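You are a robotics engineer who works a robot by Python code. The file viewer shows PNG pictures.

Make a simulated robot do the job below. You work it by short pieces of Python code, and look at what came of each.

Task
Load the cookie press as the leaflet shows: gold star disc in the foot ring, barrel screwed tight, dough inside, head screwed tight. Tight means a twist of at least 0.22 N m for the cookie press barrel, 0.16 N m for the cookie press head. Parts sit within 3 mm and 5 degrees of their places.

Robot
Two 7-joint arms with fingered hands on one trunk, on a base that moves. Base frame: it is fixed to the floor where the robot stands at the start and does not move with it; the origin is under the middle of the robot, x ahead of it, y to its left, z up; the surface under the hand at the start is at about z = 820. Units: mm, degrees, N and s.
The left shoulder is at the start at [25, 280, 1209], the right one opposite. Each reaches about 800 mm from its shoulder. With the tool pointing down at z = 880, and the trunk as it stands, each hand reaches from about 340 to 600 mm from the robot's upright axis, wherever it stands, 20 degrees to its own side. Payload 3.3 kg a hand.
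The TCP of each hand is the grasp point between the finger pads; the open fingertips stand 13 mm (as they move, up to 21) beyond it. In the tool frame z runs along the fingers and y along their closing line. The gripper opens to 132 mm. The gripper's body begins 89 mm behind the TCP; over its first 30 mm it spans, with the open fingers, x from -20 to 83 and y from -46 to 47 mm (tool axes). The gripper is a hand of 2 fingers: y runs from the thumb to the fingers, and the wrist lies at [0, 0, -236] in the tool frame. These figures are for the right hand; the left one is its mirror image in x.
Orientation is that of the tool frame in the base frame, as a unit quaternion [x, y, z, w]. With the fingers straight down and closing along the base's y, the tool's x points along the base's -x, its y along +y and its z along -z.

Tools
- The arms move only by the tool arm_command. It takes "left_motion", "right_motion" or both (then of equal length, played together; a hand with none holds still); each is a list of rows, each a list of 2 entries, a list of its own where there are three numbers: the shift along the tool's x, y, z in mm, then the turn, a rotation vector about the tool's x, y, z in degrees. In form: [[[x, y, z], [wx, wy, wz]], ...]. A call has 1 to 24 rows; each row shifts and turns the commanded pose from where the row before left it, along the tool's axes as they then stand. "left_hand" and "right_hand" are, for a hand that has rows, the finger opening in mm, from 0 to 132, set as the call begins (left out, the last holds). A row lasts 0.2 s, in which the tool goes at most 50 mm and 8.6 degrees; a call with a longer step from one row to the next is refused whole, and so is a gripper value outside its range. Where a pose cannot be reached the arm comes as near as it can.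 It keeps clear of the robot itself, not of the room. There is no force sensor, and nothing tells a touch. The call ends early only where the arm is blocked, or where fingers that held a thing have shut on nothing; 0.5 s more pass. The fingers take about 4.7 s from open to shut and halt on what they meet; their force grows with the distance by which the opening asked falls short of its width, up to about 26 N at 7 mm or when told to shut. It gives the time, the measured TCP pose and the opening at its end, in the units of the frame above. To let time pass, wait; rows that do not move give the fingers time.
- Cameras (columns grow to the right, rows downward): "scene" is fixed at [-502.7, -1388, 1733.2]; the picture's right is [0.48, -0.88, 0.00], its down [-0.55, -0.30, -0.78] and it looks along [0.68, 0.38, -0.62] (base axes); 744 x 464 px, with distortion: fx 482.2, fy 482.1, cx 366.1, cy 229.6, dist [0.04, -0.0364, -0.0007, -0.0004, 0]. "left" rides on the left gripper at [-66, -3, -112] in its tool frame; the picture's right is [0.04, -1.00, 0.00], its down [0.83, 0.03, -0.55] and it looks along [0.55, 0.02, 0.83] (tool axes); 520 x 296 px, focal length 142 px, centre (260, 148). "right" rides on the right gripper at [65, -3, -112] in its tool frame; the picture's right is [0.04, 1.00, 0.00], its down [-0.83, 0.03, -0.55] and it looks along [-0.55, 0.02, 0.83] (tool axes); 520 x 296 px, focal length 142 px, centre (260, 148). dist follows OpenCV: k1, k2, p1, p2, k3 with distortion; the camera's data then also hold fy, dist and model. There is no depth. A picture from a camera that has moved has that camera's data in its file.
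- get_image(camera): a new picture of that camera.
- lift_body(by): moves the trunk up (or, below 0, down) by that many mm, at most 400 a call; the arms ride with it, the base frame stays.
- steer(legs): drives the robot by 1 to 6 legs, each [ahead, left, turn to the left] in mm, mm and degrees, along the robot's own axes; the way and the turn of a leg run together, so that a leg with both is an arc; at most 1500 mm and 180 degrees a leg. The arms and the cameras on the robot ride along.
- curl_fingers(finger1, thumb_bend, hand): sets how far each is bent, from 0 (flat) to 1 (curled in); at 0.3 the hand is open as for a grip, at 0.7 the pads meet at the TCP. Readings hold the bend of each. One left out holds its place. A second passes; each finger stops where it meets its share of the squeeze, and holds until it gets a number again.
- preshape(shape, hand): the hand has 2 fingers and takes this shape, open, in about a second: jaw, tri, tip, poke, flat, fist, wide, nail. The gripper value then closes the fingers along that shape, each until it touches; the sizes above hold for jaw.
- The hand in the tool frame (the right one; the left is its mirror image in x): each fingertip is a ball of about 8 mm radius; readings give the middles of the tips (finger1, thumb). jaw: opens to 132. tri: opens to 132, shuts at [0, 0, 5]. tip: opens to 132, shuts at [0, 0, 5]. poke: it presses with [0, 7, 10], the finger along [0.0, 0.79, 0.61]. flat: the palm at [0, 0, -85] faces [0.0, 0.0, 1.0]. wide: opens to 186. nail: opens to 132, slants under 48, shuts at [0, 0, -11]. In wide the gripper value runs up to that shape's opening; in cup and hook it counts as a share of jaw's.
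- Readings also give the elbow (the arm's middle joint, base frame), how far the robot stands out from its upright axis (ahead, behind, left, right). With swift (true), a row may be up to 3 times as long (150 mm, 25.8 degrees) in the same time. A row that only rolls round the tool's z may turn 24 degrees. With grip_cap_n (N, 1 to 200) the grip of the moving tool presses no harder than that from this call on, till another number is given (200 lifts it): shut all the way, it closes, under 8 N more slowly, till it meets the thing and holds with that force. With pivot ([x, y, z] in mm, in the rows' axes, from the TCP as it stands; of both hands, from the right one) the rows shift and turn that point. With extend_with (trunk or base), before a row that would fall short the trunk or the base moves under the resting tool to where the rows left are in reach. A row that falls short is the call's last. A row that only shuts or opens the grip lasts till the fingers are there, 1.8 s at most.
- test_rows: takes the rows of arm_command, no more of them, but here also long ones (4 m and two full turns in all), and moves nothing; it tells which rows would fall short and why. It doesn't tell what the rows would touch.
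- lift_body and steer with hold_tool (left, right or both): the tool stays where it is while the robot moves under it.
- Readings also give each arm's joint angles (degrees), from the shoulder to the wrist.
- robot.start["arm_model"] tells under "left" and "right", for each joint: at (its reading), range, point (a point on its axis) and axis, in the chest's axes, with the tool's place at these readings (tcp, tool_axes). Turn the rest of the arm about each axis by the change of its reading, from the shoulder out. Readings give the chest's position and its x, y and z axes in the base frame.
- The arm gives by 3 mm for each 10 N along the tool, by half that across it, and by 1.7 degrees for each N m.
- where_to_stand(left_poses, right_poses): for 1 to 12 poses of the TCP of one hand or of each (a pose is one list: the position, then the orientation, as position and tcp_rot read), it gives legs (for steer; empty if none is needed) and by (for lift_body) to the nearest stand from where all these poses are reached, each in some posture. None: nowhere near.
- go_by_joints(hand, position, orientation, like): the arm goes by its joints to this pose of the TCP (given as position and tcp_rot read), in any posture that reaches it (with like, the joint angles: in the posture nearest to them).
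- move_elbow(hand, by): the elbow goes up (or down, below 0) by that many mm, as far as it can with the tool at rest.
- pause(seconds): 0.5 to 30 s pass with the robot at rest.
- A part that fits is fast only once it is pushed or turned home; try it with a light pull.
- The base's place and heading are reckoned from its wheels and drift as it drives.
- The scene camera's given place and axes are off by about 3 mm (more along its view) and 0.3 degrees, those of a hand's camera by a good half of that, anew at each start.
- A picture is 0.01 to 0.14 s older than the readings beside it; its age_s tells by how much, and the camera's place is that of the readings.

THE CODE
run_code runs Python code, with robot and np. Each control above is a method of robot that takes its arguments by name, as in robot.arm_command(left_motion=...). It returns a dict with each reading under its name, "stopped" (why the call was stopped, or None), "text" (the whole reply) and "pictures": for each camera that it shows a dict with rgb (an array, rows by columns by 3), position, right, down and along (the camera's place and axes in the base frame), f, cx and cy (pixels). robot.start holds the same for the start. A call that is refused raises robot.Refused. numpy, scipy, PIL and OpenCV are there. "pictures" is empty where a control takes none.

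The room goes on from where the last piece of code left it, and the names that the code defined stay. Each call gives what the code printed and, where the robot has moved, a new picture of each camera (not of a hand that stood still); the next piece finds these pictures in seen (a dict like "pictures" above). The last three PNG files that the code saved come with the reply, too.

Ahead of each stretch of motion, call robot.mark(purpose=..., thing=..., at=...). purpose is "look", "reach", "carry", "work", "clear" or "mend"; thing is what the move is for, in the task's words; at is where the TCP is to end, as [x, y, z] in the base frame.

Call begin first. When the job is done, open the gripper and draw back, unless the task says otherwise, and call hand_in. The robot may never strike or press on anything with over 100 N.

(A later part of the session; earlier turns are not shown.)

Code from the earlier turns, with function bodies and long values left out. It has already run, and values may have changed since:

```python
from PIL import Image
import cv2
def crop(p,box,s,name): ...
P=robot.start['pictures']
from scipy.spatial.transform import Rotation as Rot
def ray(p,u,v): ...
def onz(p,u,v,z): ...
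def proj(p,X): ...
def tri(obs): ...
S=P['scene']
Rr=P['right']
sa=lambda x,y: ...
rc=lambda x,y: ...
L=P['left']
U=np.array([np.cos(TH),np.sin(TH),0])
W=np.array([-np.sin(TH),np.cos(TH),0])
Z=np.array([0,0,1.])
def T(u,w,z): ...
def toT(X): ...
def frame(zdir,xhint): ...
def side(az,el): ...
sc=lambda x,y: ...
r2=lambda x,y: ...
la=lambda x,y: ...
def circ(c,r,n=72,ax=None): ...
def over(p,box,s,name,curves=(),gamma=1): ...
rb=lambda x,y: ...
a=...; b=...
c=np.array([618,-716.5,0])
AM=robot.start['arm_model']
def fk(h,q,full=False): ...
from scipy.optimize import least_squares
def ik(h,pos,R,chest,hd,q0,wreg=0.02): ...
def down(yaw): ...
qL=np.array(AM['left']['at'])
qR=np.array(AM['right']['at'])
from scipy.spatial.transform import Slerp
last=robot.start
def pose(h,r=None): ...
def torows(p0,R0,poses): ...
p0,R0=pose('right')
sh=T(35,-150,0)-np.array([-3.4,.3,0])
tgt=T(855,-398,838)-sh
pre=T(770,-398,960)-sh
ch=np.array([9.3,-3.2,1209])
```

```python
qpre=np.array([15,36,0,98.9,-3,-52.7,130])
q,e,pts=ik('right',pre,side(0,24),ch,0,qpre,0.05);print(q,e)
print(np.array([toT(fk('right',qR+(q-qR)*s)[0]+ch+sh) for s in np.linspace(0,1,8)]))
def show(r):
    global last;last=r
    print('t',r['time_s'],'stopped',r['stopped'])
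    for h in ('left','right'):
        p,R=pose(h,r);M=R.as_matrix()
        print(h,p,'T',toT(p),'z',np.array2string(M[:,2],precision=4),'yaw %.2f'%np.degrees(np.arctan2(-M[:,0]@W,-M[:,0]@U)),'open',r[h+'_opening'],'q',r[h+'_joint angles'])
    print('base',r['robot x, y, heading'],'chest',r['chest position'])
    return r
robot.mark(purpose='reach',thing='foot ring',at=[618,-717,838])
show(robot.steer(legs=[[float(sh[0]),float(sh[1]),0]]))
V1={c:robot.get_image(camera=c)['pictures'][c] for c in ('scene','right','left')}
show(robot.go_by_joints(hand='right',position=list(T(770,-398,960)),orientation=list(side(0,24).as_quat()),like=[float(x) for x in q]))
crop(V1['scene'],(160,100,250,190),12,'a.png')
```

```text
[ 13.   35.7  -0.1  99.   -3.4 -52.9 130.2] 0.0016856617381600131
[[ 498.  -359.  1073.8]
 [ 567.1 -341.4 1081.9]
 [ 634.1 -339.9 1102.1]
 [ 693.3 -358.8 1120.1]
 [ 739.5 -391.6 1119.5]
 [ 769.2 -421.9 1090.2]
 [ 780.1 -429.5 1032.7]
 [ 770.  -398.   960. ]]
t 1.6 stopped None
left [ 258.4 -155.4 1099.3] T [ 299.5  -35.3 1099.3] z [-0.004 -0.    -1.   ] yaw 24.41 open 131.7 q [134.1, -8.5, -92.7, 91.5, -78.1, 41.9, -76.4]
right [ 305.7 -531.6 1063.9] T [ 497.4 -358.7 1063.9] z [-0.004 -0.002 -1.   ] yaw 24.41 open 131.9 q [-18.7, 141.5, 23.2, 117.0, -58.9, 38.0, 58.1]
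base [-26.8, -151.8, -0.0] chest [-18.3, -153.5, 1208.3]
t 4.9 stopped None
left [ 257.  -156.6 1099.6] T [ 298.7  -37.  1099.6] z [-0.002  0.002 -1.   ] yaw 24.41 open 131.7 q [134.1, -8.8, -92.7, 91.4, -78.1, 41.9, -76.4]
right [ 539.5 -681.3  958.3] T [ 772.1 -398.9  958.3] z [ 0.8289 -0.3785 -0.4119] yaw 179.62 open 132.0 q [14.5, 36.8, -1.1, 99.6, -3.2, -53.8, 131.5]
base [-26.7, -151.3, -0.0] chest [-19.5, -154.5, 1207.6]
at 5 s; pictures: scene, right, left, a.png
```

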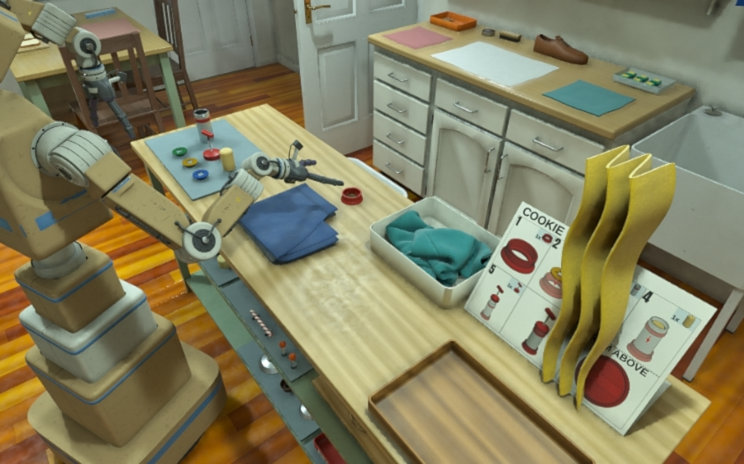

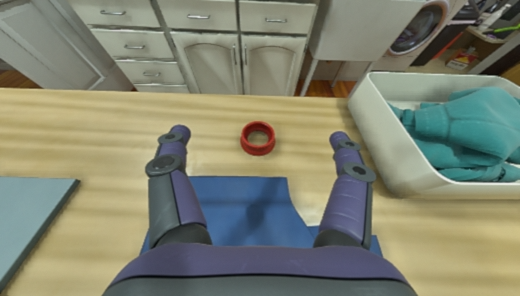

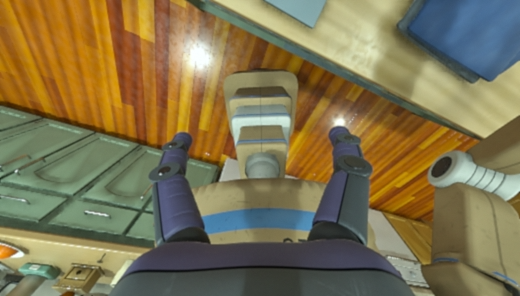

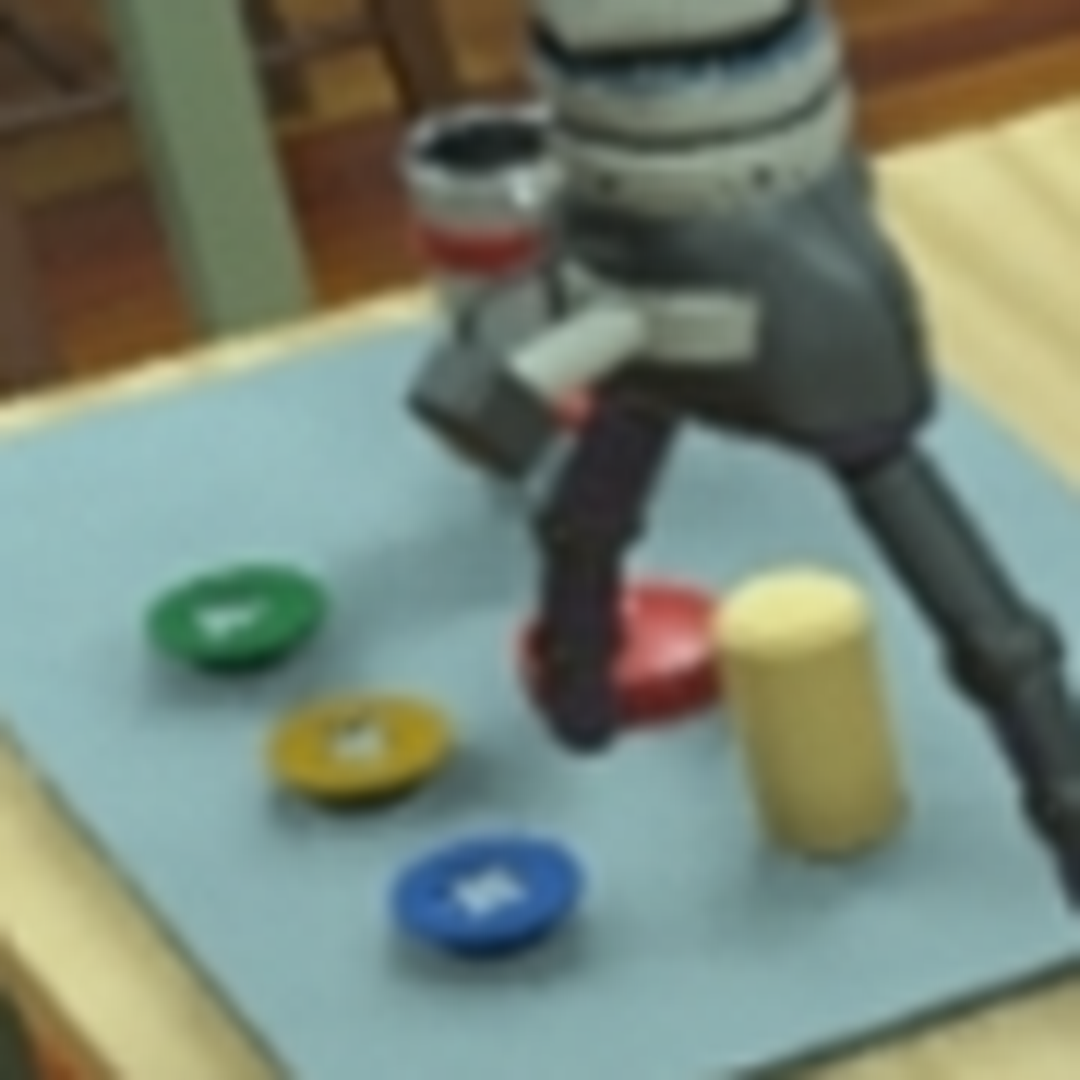

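```python
V2=dict(seen)
crop(V2['scene'],(160,100,250,190),12,'a.png')
over(V2['right'],(228,110,288,165),16,'b.png',[circ(c+[0,0,820],36),circ(c+[0,0,846],31.5),circ(c+[0,0,846],26.5)],gamma=.7)
crop(V1['right'],(300,110,440,230),8,'c.png')
```

```text
at 5 s; pictures: a.png, b.png, c.png
```

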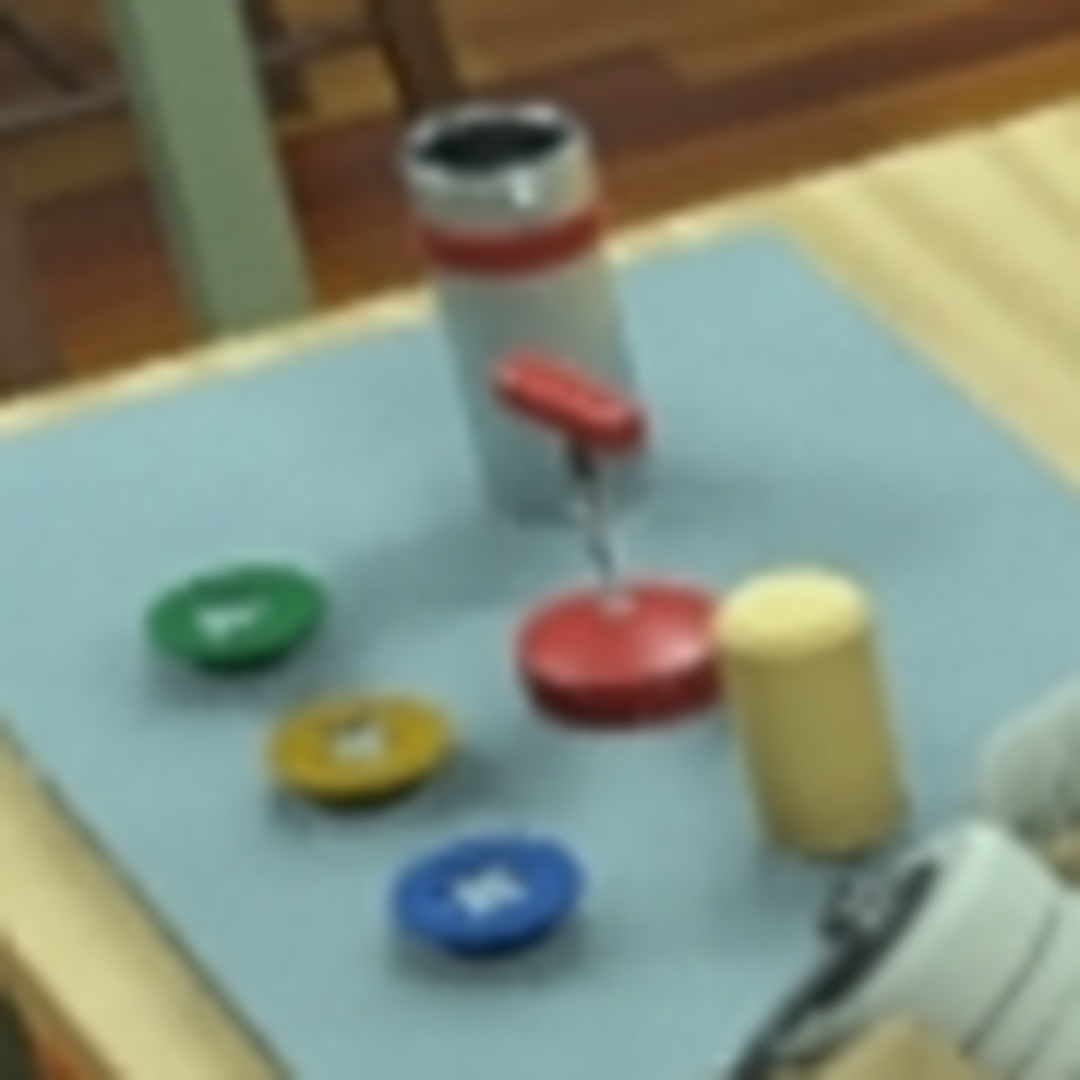

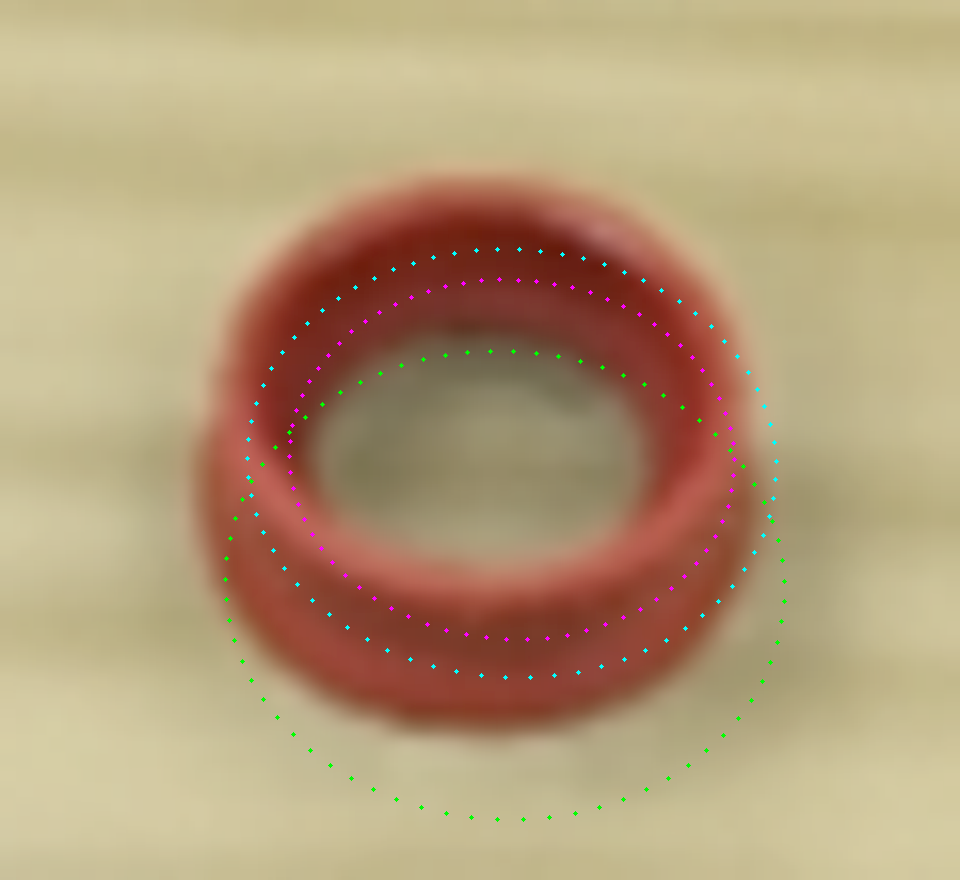

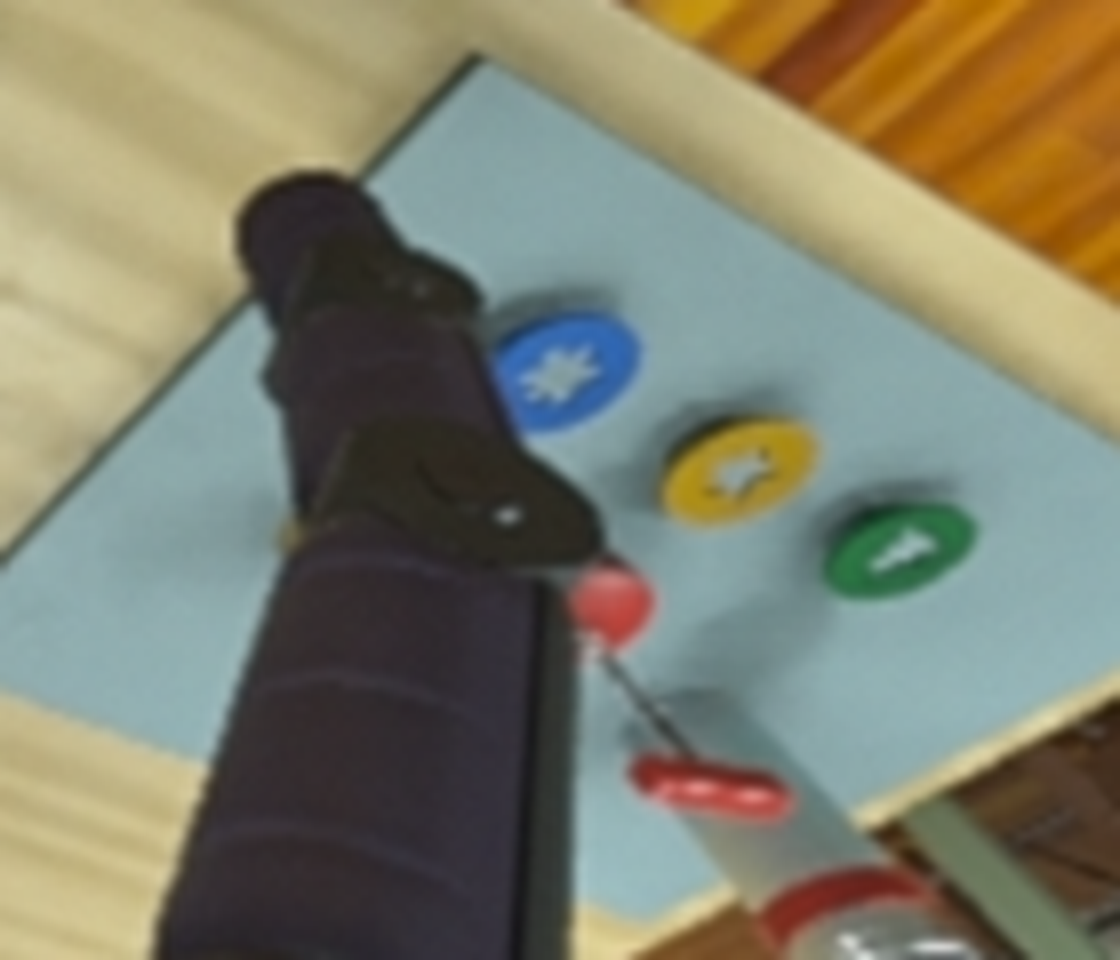

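```python
from scipy.interpolate import CubicSpline, PchipInterpolator
from scipy.ndimage import map_coordinates, gaussian_filter1d
CMD={h:pose(h) for h in ('left','right')}
def ease(n):
    if n<=2: return np.linspace(0,1,n+1)[1:]
    v=np.ones(n);v[0]=v[-1]=.45
    if n>=6: v[1]=v[-2]=.85
    return np.cumsum(v)/v.sum()
def plan(h,pts,R1=None,roll=0,vmax=35,wmax=7.5,start=None,n=None):
    p0,R0=start or pose(h)
    R1=R0 if R1 is None else R1
    Pn=np.array([p0]+[np.array(p,float) for p in pts]);d=np.r_[0,np.cumsum(np.linalg.norm(np.diff(Pn,axis=0),axis=1)+1e-6)]
    sp=PchipInterpolator(d/d[-1],Pn)
    Rm=R1*Rot.from_euler('z',-roll,degrees=True);sl=Slerp([0,1],Rot.concatenate([R0,Rm]))
    for k in range(n or 1,60):
        ps=[(sp(s),sl(min(s,1))*Rot.from_euler('z',roll*s,degrees=True)) for s in ease(k)]
        rows=torows(p0,R0,ps)
        if max(np.linalg.norm(r[0]) for r in rows)<=vmax and max(np.linalg.norm(r[1]) for r in rows)<=wmax: break
    return rows
def act(h,rows,hand=None,**kw):
    a={h+'_motion':rows}
    if hand is not None:a[h+'_hand']=hand
    return show(robot.arm_command(**a,**kw))
def go(h,pts,R1=None,hand=None,roll=0,vmax=35,wmax=7.5,n=None,start=None,**kw):
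    rows=plan(h,pts,R1,roll,vmax,wmax,start,n);print('rows',len(rows))
    return act(h,rows,hand,**kw)
ZR=[[0,0,0],[0,0,0]]
cc=onz(V2['right'],228+482/16-.5,110+380/16-.5,846);print(cc,toT(cc))
rows=plan('right',[T(840,-395,878)],side(0,24))
print(robot.test_rows(right_motion=rows+plan('right',[T(864,-395,834)],start=(T(840,-395,878),side(0,24))))['text'])
robot.mark(purpose='reach',thing='foot ring',at=list(T(862,-395,838)))
act('right',rows,96)
```

```text
[ 629.  -717.3  846. ] [ 868.5 -394.9  846. ]
every row is in reach
right fingertips at the last pose, as now bent (base frame): [[598.0, -783.0, 834.0], [658.0, -648.0, 834.0]]
t 6.5 stopped None
left [ 256.9 -156.5 1099.7] T [ 298.5  -36.9 1099.7] z [-0.002  0.002 -1.   ] yaw 24.41 open 131.7 q [134.1, -8.7, -92.6, 91.5, -78.1, 41.9, -76.3]
right [ 603.7 -703.8  879.8] T [ 839.8 -393.   879.8] z [ 0.838  -0.3716 -0.3995] yaw -179.87 open 89.5 q [27.4, 30.6, -9.4, 66.4, 3.2, -30.9, 124.7]
base [-26.7, -151.3, -0.0] chest [-19.1, -154.5, 1207.6]
at 7 s; pictures: scene, right
```

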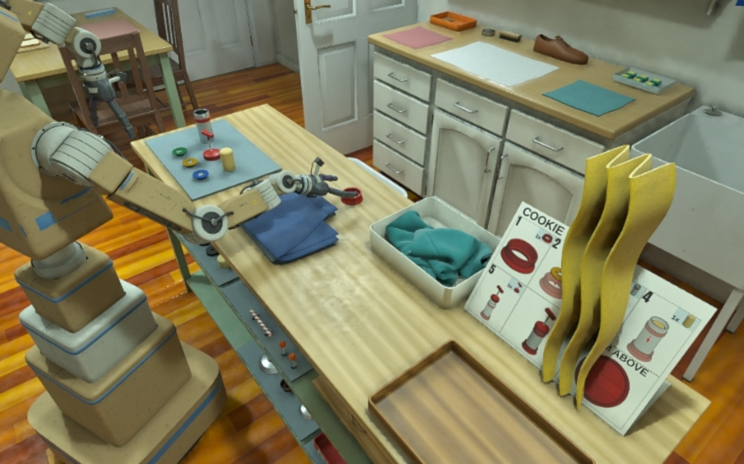

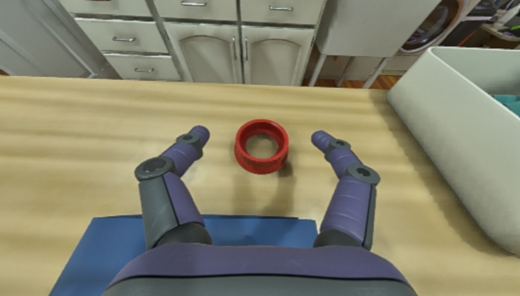

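```python
V3=dict(seen)
print(last['right_fingertips'],last['right_bend'])
def chan(p,w):
    return p['rgb'].astype(float)@np.array(w,float)
def edges(p,curve,w,sign,reach=2.5,sel=None,closed=True):
    im=chan(p,w);q=proj(p,curve);out=[]
    t=(np.roll(q,-1,0)-np.roll(q,1,0)) if closed else np.gradient(q,axis=0)
    nrm=np.c_[t[:,1],-t[:,0]];nrm/=np.linalg.norm(nrm,axis=1)[:,None]
    if closed and np.sum(nrm*(q-q.mean(0)))<0:nrm=-nrm
    s=np.arange(-reach-1,reach+1.01,.1)
    for i in range(len(q)):
        if sel is not None and not sel[i]: continue
        pts=q[i]+np.outer(s,nrm[i]);v=map_coordinates(im,[pts[:,1],pts[:,0]],order=1,mode='nearest')
        g=gaussian_filter1d(v,5,order=1);g=np.abs(g) if sign==0 else sign*g
        g[:10]=-1e9;g[-10:]=-1e9;k=np.argmax(g)
        if 10<k<len(s)-11: out.append(pts[k])
    return np.array(out)
def arcsel(p,c,a0,a1,n=72):
    # angles measured from the direction toward the camera
    d=np.array(p['position'])-c;b=np.degrees(np.arctan2(d[1],d[0]))
    t=(np.linspace(0,360,n,endpoint=False)-b-a0)%360
    return t<=(a1-a0)
def fitz(p,E,z,r=None):
    X=np.array([onz(p,u,v,z)[:2] for u,v in E]);m=X.mean(0)
    A=np.c_[2*X,np.ones(len(X))];s=np.linalg.lstsq(A,(X**2).sum(1),rcond=None)[0];r0=np.sqrt(s[2]+s[0]**2+s[1]**2)
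    f=lambda a:np.linalg.norm(X-a[:2],axis=1)-(r or a[2])
    s=least_squares(f,[s[0],s[1],r0],loss='soft_l1',f_scale=.3)
    return np.r_[s.x[:2],z],(r or round(s.x[2],2)),round(float(np.median(np.abs(s.fun))),2)
Es=[]
for V in (V2,V3):
    p=V['right']
    c0=cc if V is V2 else onz(p,262,140,846)
    E=np.r_[edges(p,circ(c0,31.5),[0,1,0],1,sel=arcsel(p,c0,95,265)),edges(p,circ(c0,31.5),[1,.5,0],-1,1.8,sel=arcsel(p,c0,-60,60))]
    Es.append(E)
    for z in (838,842,846,850):
        a=fitz(p,E,z);print(toT(a[0]),a[1:])
c1=fitz(p,E,846)[0]
over(p,(225,108,300,182),13,'a.png',[circ(c1-[0,0,26],36),circ(c1,31.5),circ(c1,26.5)],gamma=.7)
crop(V3['scene'],(260,145,380,225),9,'b.png')
```

```text
[[0.0, 54.9, 5.2], [-0.2, -55.6, 5.4]] [0.42, 0.43]
[ 874.7 -395.   838. ] (np.float64(33.15), 0.39)
[ 871.6 -395.   842. ] (np.float64(32.56), 0.38)
[ 868.4 -395.   846. ] (np.float64(31.98), 0.38)
[ 865.3 -394.9  850. ] (np.float64(31.39), 0.37)
[ 875.6 -396.2  838. ] (np.float64(34.06), 0.15)
[ 872.6 -396.   842. ] (np.float64(33.13), 0.14)
[ 869.6 -395.9  846. ] (np.float64(32.2), 0.14)
[ 866.6 -395.7  850. ] (np.float64(31.27), 0.14)
at 7 s; pictures: a.png, b.png
```

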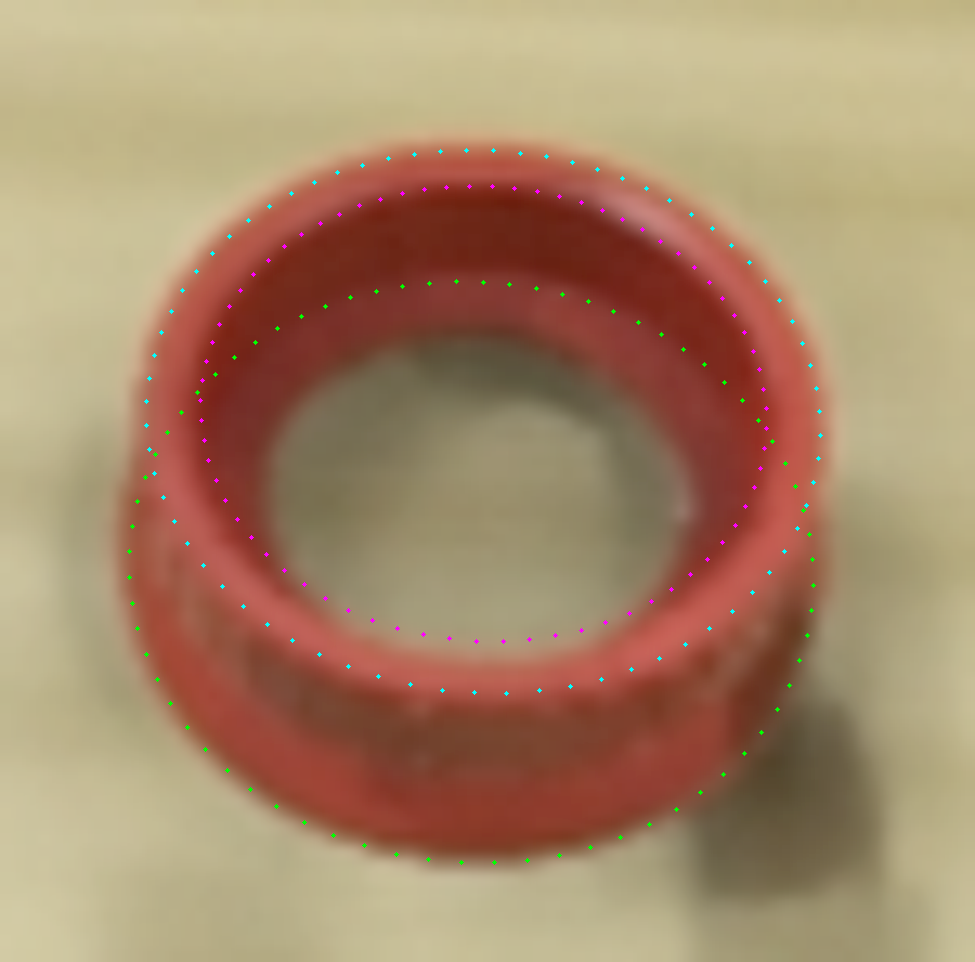

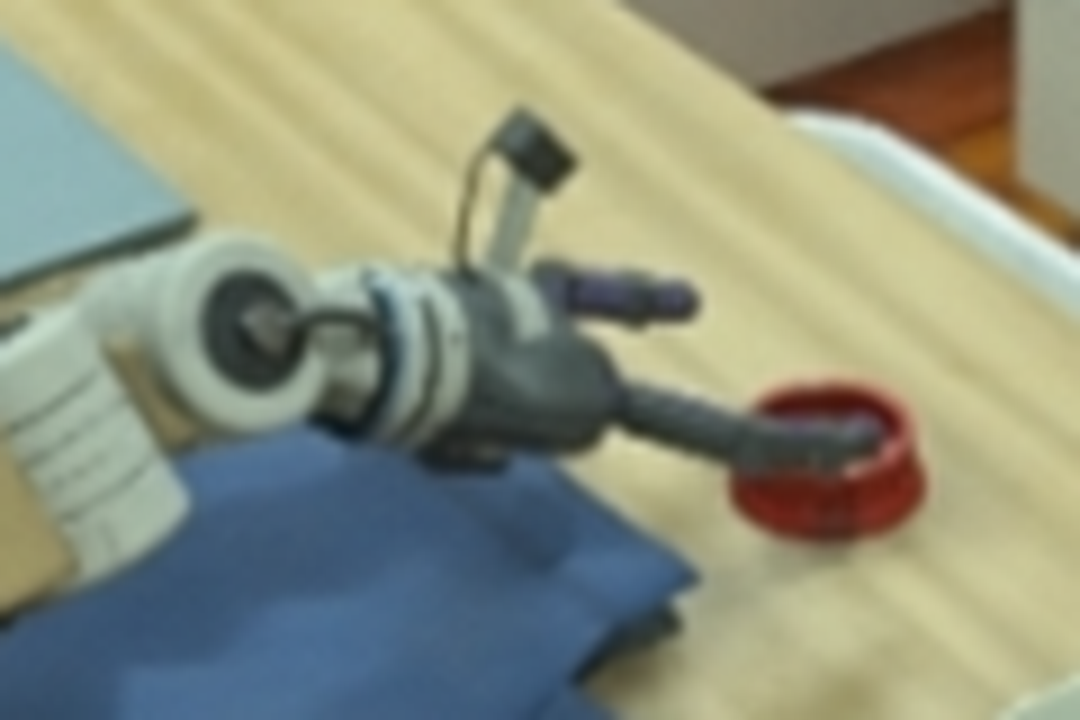

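```python
def toolpts(h,pts,r=None):
    p,R=pose(h,r);return p+R.apply(np.array(pts,float))
cs=[toolpts('right',[[0,0,z] for z in range(-240,20,10)]),toolpts('right',[[x,0,-130] for x in range(-80,1,10)]),toolpts('right',[[0,55,5],[0,-55,5],[65,-3,-112]]),toolpts('right',circ([0,0,-150],38))]
over(V3['scene'],(270,150,360,210),12,'a.png',cs,gamma=.7)
crop(V2['scene'],(235,130,350,200),9,'b.png')
crop(V2['scene'],(55,20,155,145),8,'c.png')
def chestpts(h,r=None):
    r=r or last
    return np.array(r['chest position'])+fk(h,r[h+'_joint angles'],True)[2]@np.array(r['chest axes'])
print([toT(x) for x in chestpts('right')])
for el in (24,30):
    q,e,pts=ik('right',T(864,-395.8,837),side(0,el),np.array(last['chest position']),0,np.array(last['right_joint angles']));print(q,e,[toT(x) for x in pts[3:]])
```

```text
[array([ 148.6, -334.9, 1208.1]), array([ 175.9, -395.1, 1208. ]), array([ 224.4, -422. , 1140.5]), array([ 359.7, -470.1,  993.2]), array([ 551.1, -415.8,  973. ]), array([ 618.5, -394.7,  976.5]), array([ 669. , -394.3,  954.7])]
[ 37.8  25.7 -13.   38.4   4.1 -14.7 122.3] 0.015706308486139048 [array([ 393.7, -429.4, 1017.2]), array([ 579.4, -405.4,  947.2]), array([ 648.1, -395.8,  933.3]), array([ 698.3, -395.8,  910.8])]
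[ 40.1  26.7 -11.6  39.2  -1.6 -22.4 122.3] 0.01344078825648123 [array([ 401.3, -431.8, 1026.7]), array([ 591.3, -410.1,  968.3]), array([ 659.3, -395.8,  955.3]), array([ 707. , -395.8,  927.7])]
at 7 s; pictures: a.png, b.png, c.png
```

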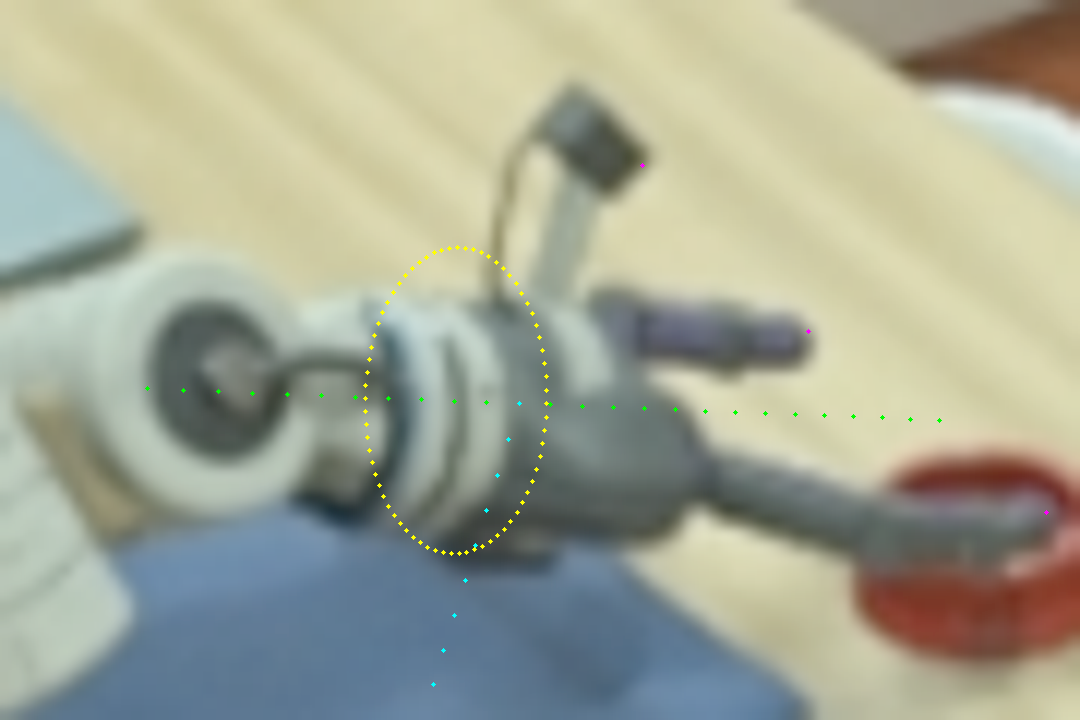

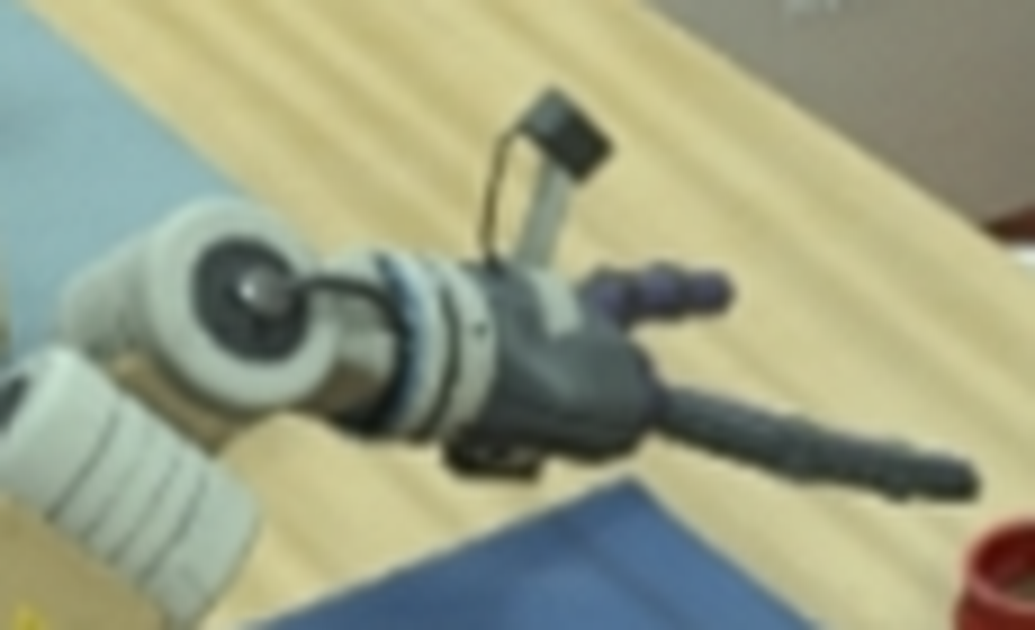

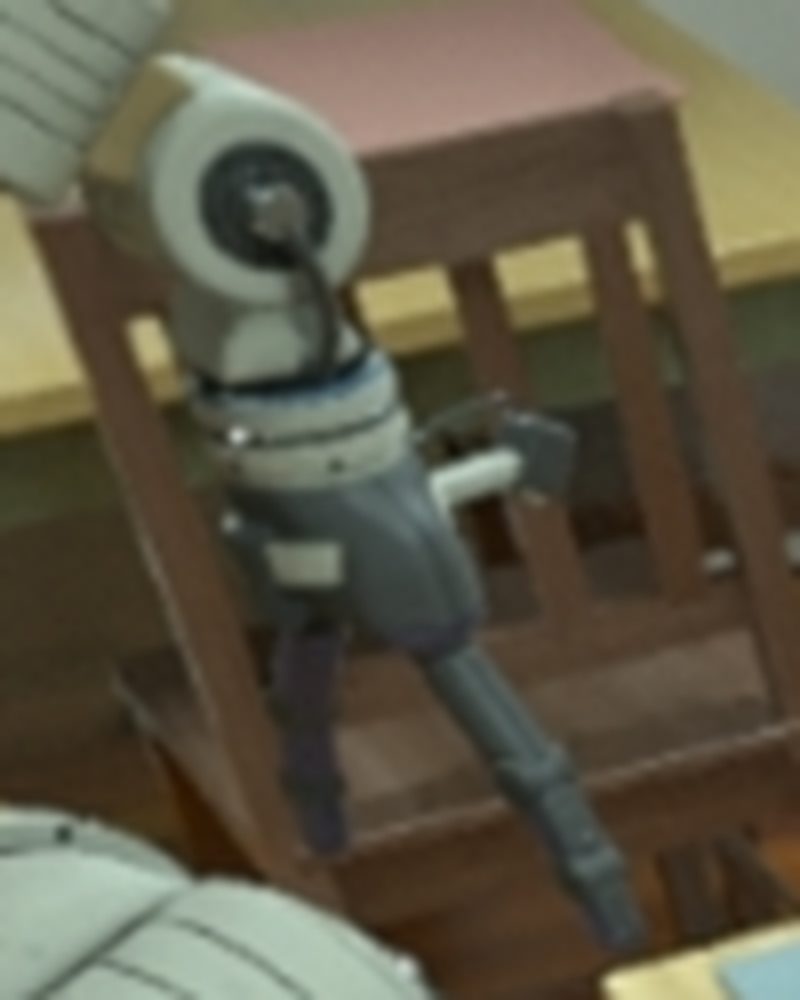

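```python
robot.mark(purpose='reach',thing='foot ring',at=list(T(863.7,-395.8,841)))
go('right',[T(863.7,-395.8,841)],side(0,24),hand=80,vmax=15)
V4={c_:robot.get_image(camera=c_)['pictures'][c_] for c_ in ('scene','right')}
p=V4['right'];c0=T(868.5,-395.8,847.5)
E=np.r_[edges(p,circ(c0,31.7),[0,1,0],1,sel=arcsel(p,c0,110,250)),edges(p,circ(c0,31.7),[1,.5,0],-1,1.8,sel=arcsel(p,c0,-60,60))]
for z in (844,847,850):
    a=fitz(p,E,z);pp,R=pose('right');print(toT(a[0]),a[1:],R.inv().apply(a[0]-pp))
print(last['right_fingertips'])
over(p,(170,90,350,210),6,'a.png',[circ(c0,31.7),circ(c0,26.7),toolpts('right',last['right_fingertips'])],gamma=.7)
```

```text
rows 5
t 8.7 stopped None
left [ 256.9 -156.5 1099.6] T [ 298.5  -36.9 1099.6] z [-0.002  0.002 -1.   ] yaw 24.41 open 131.7 q [134.1, -8.7, -92.6, 91.5, -78.1, 41.9, -76.3]
right [ 620.6 -716.5  842.1] T [ 860.5 -397.6  842.1] z [ 0.8317 -0.381  -0.4038] yaw -179.43 open 78.5 q [35.3, 26.8, -11.6, 46.6, 4.5, -19.1, 122.1]
base [-26.7, -151.3, -0.0] chest [-17.1, -155.2, 1208.3]
[ 869.4 -395.7  844. ] (np.float64(32.72), 0.14) [ 5.4 -2.   7.4]
[ 867.  -395.6  847. ] (np.float64(31.76), 0.14) [ 7.1 -2.1  4. ]
[ 864.6 -395.4  850. ] (np.float64(30.8), 0.13) [ 8.9 -2.2  0.5]
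[[-0.1, 48.1, 5.3], [0.1, -47.6, 4.8]]
at 9 s; pictures: scene, right, a.png
```

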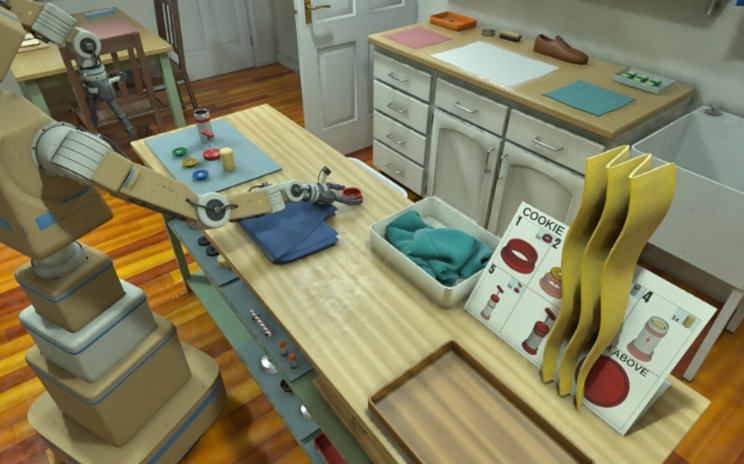

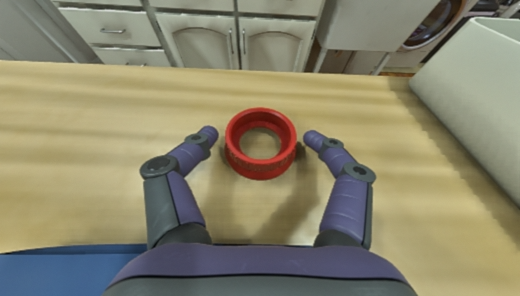

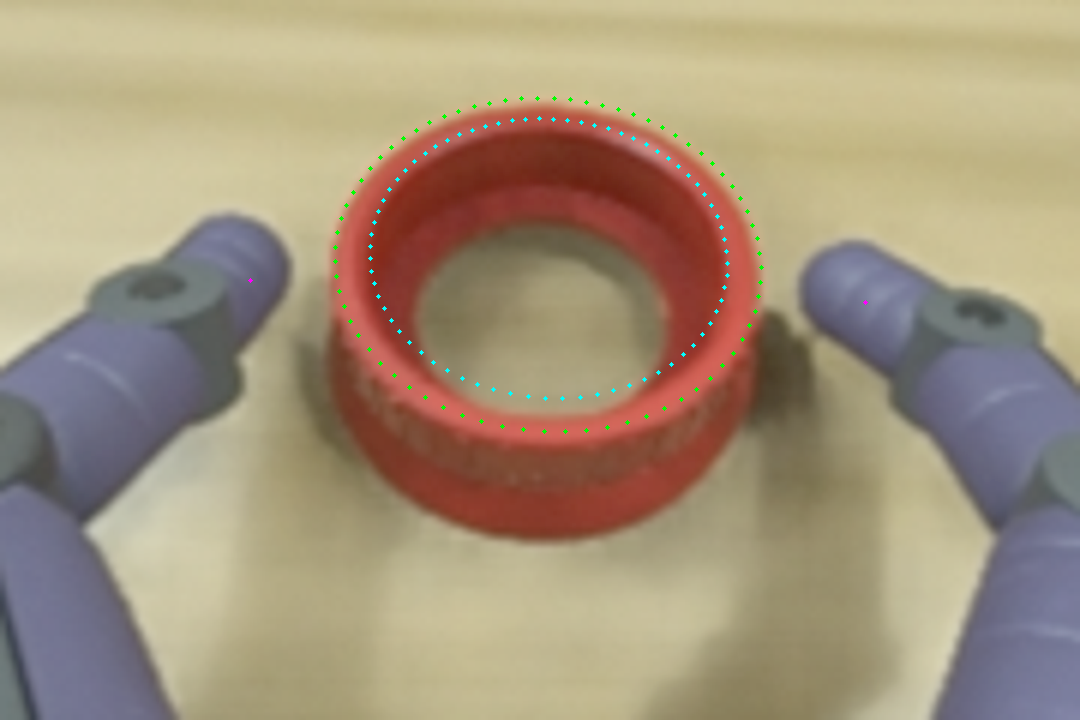

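```python
def camtool(p,h,r):
    pp,R=pose(h,r);Ri=R.inv()
    return dict(p,position=Ri.apply(p['position']-pp),right=Ri.apply(p['right']),down=Ri.apply(p['down']),along=Ri.apply(p['along']))
np.set_printoptions(precision=4)
CT={}
for p,h,r in [(V4['right'],'right',last),(P['right'],'right',robot.start),(P['left'],'left',robot.start)]:
    t=camtool(p,h,r);print(h,t['position'],t['right'],t['down'],t['along']);CT[h]={k:t[k] for k in ('position','right','down','along')}
np.set_printoptions(precision=2)
def ballfit(p,u0,v0,r0,ang,half=85,w=(1,1,0),sign=1):
    im=chan(p,w);c=np.array([u0,v0],float);r=r0
    for it in range(3):
        E=[]
        for a in np.radians(np.linspace(ang-half,ang+half,25)):
            s=np.arange(r-3.5,r+3.5,.1);pts=c+np.outer(s,[np.cos(a),-np.sin(a)])
            g=gaussian_filter1d(map_coordinates(im,[pts[:,1],pts[:,0]],order=1),5,order=1);g=np.abs(g) if sign==0 else g*sign
            E.append(pts[np.argmax(g)])
        E=np.array(E);D=np.array([ray(p,*e)[1] for e in E])
        f=lambda x:np.arccos(D@ray(p,x[0],x[1])[1])*140-x[2]
        s=least_squares(f,[c[0],c[1],8],loss='soft_l1',f_scale=.2);c=s.x[:2];r=np.linalg.norm(E-c,axis=1).mean()
    return c,s.x[2]/140,np.median(np.abs(s.fun))
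obs=[]
for V,y,a in [(V2,74,15),(P,74,15),(V3,55.2,42),(V4,47.9,52)]:
    p=dict(V['right'],**CT['right'])
    for sg in (1,-1):
        X=np.array([0,sg*y,5.2]);q=proj(p,X)[0]
        c_,ar,e=ballfit(p,q[0]-2,q[1]-2,9,90+sg*a)
        print(sg*y,q,c_-q,'rad mm %.2f'%(np.sin(ar)*np.linalg.norm(X-p['position'])),round(e,2));obs.append((X,c_))
def solveoff(h,obs):
    f=lambda d:np.concatenate([proj(dict(P[h],**{**CT[h],'position':CT[h]['position']+d}),X)[0]-c_ for X,c_ in obs])
    s=least_squares(f,[0,0,0]);print(s.x,s.fun);return s.x
OFF={'right':solveoff('right',obs),'left':np.zeros(3)}
```

```text
right [  65.2169   -4.9902 -109.866 ] [0.0406 0.9992 0.0012] [-0.8313  0.0345 -0.5547] [-0.5544  0.0216  0.832 ]
right [  64.5    0.4 -109.9] [ 0.0418  0.9991 -0.0001] [-0.8328  0.0348 -0.5524] [-0.5518  0.0233  0.8336]
left [ -66.4799   -2.5799 -110.1386] [ 0.0406 -0.9992 -0.0014] [ 0.8326  0.0346 -0.5529] [0.5524 0.0213 0.8333]
74 [335.21 140.24] [ 3.04 -0.94] rad mm 7.97 0.05
-74 [176.02 134.42] [ 4.03 -0.72] rad mm 8.72 0.05
74 [335.21 140.24] [ 2.87 -1.06] rad mm 7.83 0.05
-74 [176.02 134.42] [ 4.02 -1.19] rad mm 8.18 0.1
55.2 [315.45 139.52] [5.93 8.69] rad mm 14.86 0.73
-55.2 [196.71 135.18] [ 2.73 -0.79] rad mm 8.62 0.09
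47.9 [307.74 139.24] [5.03 9.71] rad mm 16.34 0.65
-47.9 [204.7  135.47] [ 3.64 -0.84] rad mm 8.68 0.05
[ 0.8  -3.68  1.29] [ 1.15  2.52 -0.4   2.31  1.33  2.64 -0.39  2.78 -1.81 -7.11  0.97  2.38 -0.93 -8.13  0.09  2.43]
at 9 s; pictures: none, as the robot has not moved
```

```python
for i in range(3):
    for h in ('right','left'):
        r=robot.get_image(camera=h)
        if i==0 and h=='right': print(r['text'],r.keys())
        rr=r if h+'_position' in r else last
        t=camtool(r['pictures'][h],h,rr);print(h,t['position'],r['pictures'][h]['position'],rr[h+'_position'],rr[h+'_tcp_rot'])
print(V4['right']['position'],seen['right']['position'])
def tcp_from_pic(p,h):
    Mc=np.c_[CT[h]['right'],CT[h]['down'],CT[h]['along']];Mb=np.c_[p['right'],p['down'],p['along']]
    R=Rot.from_matrix(Mb@Mc.T);return p['position']-R.apply([65 if h=='right' else -66,-3,-110]),R
for V,rd in [(P,[330.9,-382.6,1062.9]),(V1,[305.7,-531.6,1063.9]),(V2,[539.5,-681.3,958.3]),(V3,[603.7,-703.8,879.8]),(V4,[620.6,-716.5,842.1])]:
    a,R=tcp_from_pic(V['right'],'right');print(a-rd,R.inv().apply(V['right']['position']-rd))
for V,rd in [(P,[283.6,-6.3,1100]),(V1,[258.4,-155.4,1099.3]),(V2,[257,-156.6,1099.6])]:
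    a,R=tcp_from_pic(V['left'],'left');print(a-rd,R.inv().apply(V['left']['position']-rd))
```

```text
taken dict_keys(['stopped', 'text', 'taken', 'pictures'])
right [  65.22   -4.99 -109.87] [ 555.4 -680.7  946.1] [620.6, -716.5, 842.1] [0.819, -0.176, 0.533, 0.118]
left [ -65.47   -1.91 -110.94] [ 322.6 -158.5 1210.4] [256.9, -156.5, 1099.6] [-0.001, 1.0, 0.001, -0.001]
right [  65.22   -4.99 -109.87] [ 555.4 -680.7  946.1] [620.6, -716.5, 842.1] [0.819, -0.176, 0.533, 0.118]
left [ -65.47   -1.91 -110.94] [ 322.6 -158.5 1210.4] [256.9, -156.5, 1099.6] [-0.001, 1.0, 0.001, -0.001]
right [  65.22   -4.99 -109.87] [ 555.4 -680.7  946.1] [620.6, -716.5, 842.1] [0.819, -0.176, 0.533, 0.118]
left [ -65.47   -1.91 -110.94] [ 322.6 -158.5 1210.4] [256.9, -156.5, 1099.6] [-0.001, 1.0, 0.001, -0.001]
[ 555.4 -680.7  946.1] [ 555.4 -680.7  946.1]
[ 0.5  3.4 -0.1] [  64.5    0.4 -109.9]
[-0.61  1.28  0.29] [  65.61   -1.73 -110.29]
[-0.07  2.38  1.25] [  65.7    -5.13 -111.48]
[ 0.13 -0.45  0.72] [  65.79   -2.64 -110.01]
[ 0.83  2.04 -0.09] [  64.89   -5.2  -110.05]
[0.48 0.42 0.14] [ -66.48   -2.58 -110.14]
[-0.45  0.91  1.27] [ -65.55   -2.09 -111.27]
[-0.69  1.62  0.89] [ -65.3    -1.37 -110.88]
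at 9 s; pictures: none, as the robot has not moved
```

```python
good=[o for i,o in enumerate(obs) if i not in (4,6)]
CT['right']['position']=CT['right']['position']+solveoff('right',good);print(CT['right']['position'])
obsL=[]
for V in (P,V1,V2):
    p=dict(V['left'],**CT['left'])
    for X,a in (([0,74.2,4.9],105),([0,-75,4.9],75)):
        X=np.array(X);q=proj(p,X)[0];a=75 if q[0]<260 else 105
        c_,ar,e=ballfit(p,q[0],q[1],9,a,w=(1,0.3,-0.5));print(X,q,c_-q,np.sin(ar)*np.linalg.norm(X-p['position']),e)
        if abs(np.sin(ar)*np.linalg.norm(X-p['position'])-8.2)<.9:obsL.append((X,c_))
dL=solveoff('left',obsL);print(CT['left']['position']+dL)
robot.mark(purpose='reach',thing='foot ring',at=list(T(861,-395.8,841)))
act('right',[[[-.6,0,.6],[0,0,0]],ZR],0,grip_cap_n=20)
print(last['right_fingertips'])
```

```text
[-0.56 -3.04 -0.99] [-0.14  0.02 -0.34 -0.2   0.04  0.14 -0.33  0.27  0.86 -0.13 -0.09 -0.08]
[  63.94   -2.64 -110.89]
[ 0.  74.2  4.9] [181.79 142.1 ] [ 0.76 -2.08] 8.07233137544682 0.14939881602490246
[  0.  -75.    4.9] [340.88 136.39] [-2.64 -1.72] 8.577870269117717 0.10575947322345058
[ 0.  74.2  4.9] [181.79 142.1 ] [ 0.77 -2.2 ] 7.958199307910232 0.05144996279615377
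[  0.  -75.    4.9] [340.88 136.39] [-2.56 -1.65] 8.63567807618899 0.04475612080951663
[ 0.  74.2  4.9] [181.79 142.1 ] [ 0.77 -2.17] 7.9771829971813535 0.06837710789478191
[  0.  -75.    4.9] [340.88 136.39] [-2.55 -1.64] 8.626771555245668 0.0569110053292361
[ 0.13 -0.81 -3.48] [ 0.02  0.13  0.05 -0.15 -0.    0.25 -0.03 -0.22  0.    0.23 -0.04 -0.23]
[ -66.35   -3.39 -113.62]
t 10.3 stopped None
left [ 257.1 -156.5 1099.6] T [ 298.7  -36.8 1099.6] z [-0.002  0.002 -1.   ] yaw 24.41 open 131.7 q [134.1, -8.7, -92.6, 91.5, -78.1, 41.9, -76.3]
right [ 622.  -716.2  840.2] T [ 861.6 -396.8  840.2] z [ 0.8317 -0.381  -0.4038] yaw -179.43 open 58.4 q [35.5, 26.8, -11.6, 46.0, 4.4, -18.8, 122.1]
base [-26.7, -151.3, -0.0] chest [-17.0, -155.2, 1208.3]
[[0.3, 37.3, 4.9], [0.0, -37.1, 3.6]]
at 10 s; pictures: scene, right
```

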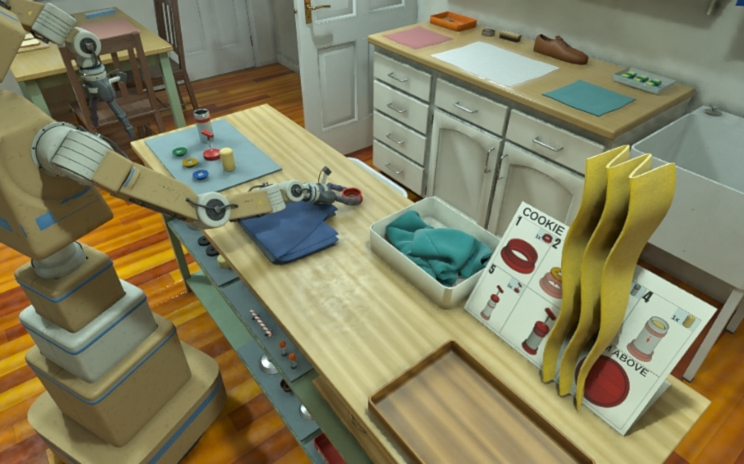

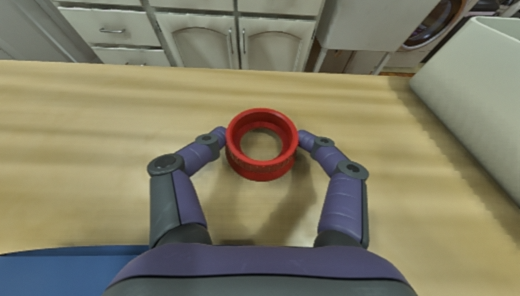

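```python
V5=dict(seen);R5=last
pt=dict(V5['right'],**CT['right'])
def onplane(p,u,v,n,d0):
    o,d=ray(p,u,v);n=np.array(n,float);return o+d*(d0-o@n)/(d@n)
for n,uv,x in [('knuckle',(166,162),10),('knuckle',(352,169),10),('outer',(148,166),10),('outer',(369,174),10),('dip',(207,139),9),('dip',(324,143),9)]:
    print(n,onplane(pt,*uv,[1,0,0],x))
p=V5['right'];c0=T(867,-395.6,847)
E=np.r_[edges(p,circ(c0,31.7),[0,1,0],1,sel=arcsel(p,c0,115,245)),edges(p,circ(c0,31.7),[1,.5,0],-1,1.8,sel=arcsel(p,c0,-60,60))]
c0,r0,e=fitz(p,E,848);print(toT(c0),r0,e)
E=edges(p,circ(c0,26.7),[1,1,0],1,1.5,sel=arcsel(p,c0,60,300));print('inner',fitz(p,E,848))
over(p,(215,100,310,190),11,'a.png',[circ(c0,r0),circ(c0,26.3),circ(c0-[0,0,18],26.3),circ(c0-[0,0,18],20.5),circ(c0-[0,0,26],36)],gamma=.6)
s12=lambda x,y:(160+x/12-.5,100+y/12-.5)
v8=lambda x,y:(300+x/8-.5,110+y/8-.5)
S2=V2['scene'];R1p=V1['right']
for n,a,b in [('gold',(358,742),(740,473)),('blue',(487,888),(560,374)),('green',(237,612),(900,551)),('handle',(570,402),(712,790)),('h end1',(520,378),(772,800)),('h end2',(622,428),(652,778))]:
    X,e=tri([(S2,*s12(*a)),(R1p,*v8(*b))]);print(n,toT(X),e)
def width(a,b,z): 
    A=onz(S2,*s12(*a),z);B=onz(S2,*s12(*b),z);return toT((A+B)/2),np.linalg.norm(A-B).round(1)
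print('gold',width((266,757),(452,732),838))
print('barrel bottom',width((480,495),(650,470),824))
for z in (930,940,950):print('barrel top',width((403,160),(585,135),z))
print('cap',width((514,660),(733,625),840))
print('dough top',width((716,622),(874,598),900),width((758,822),(905,800),824))
```

```text
knuckle [ 10.   -54.54 -47.41]
knuckle [ 10.    53.79 -48.35]
outer [ 10.   -62.22 -51.28]
outer [ 10.    61.47 -52.18]
dip [  9.   -40.35 -18.11]
dip [  9.    49.09 -17.79]
[ 865.9 -397.2  848. ] 31.69 0.08
inner (array([ 625.09, -717.95,  848.  ]), np.float64(26.83), 0.08)
gold [525.8 161.8 811.4] [1.7, 1.7]
blue [517.6  26.6 830.4] [2.5, 2.5]
green [525.9 270.7 808.4] [0.1, 0.1]
handle [ 528.2 -113.6 1040.5] [0.9, 0.9]
h end1 [ 548.6  -15.5 1001.1] [2.7, 2.7]
h end2 [ 555.9  -60.1 1003.8] [0.8, 0.8]
gold (array([513. , 115.4, 838. ]), np.float64(53.0))
barrel bottom (array([634.6, 261. , 824. ]), np.float64(53.5))
barrel top (array([643.4, 282.5, 930. ]), np.float64(55.6))
barrel top (array([636.8, 260.7, 940. ]), np.float64(54.9))
barrel top (array([630.2, 238.8, 950. ]), np.float64(54.2))
cap (array([599.4, 122.9, 840. ]), np.float64(65.0))
dough top (array([613.6,   4.3, 900. ]), np.float64(44.5)) (array([617.2,  19.7, 824. ]), np.float64(42.8))
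at 10 s; pictures: a.png
```

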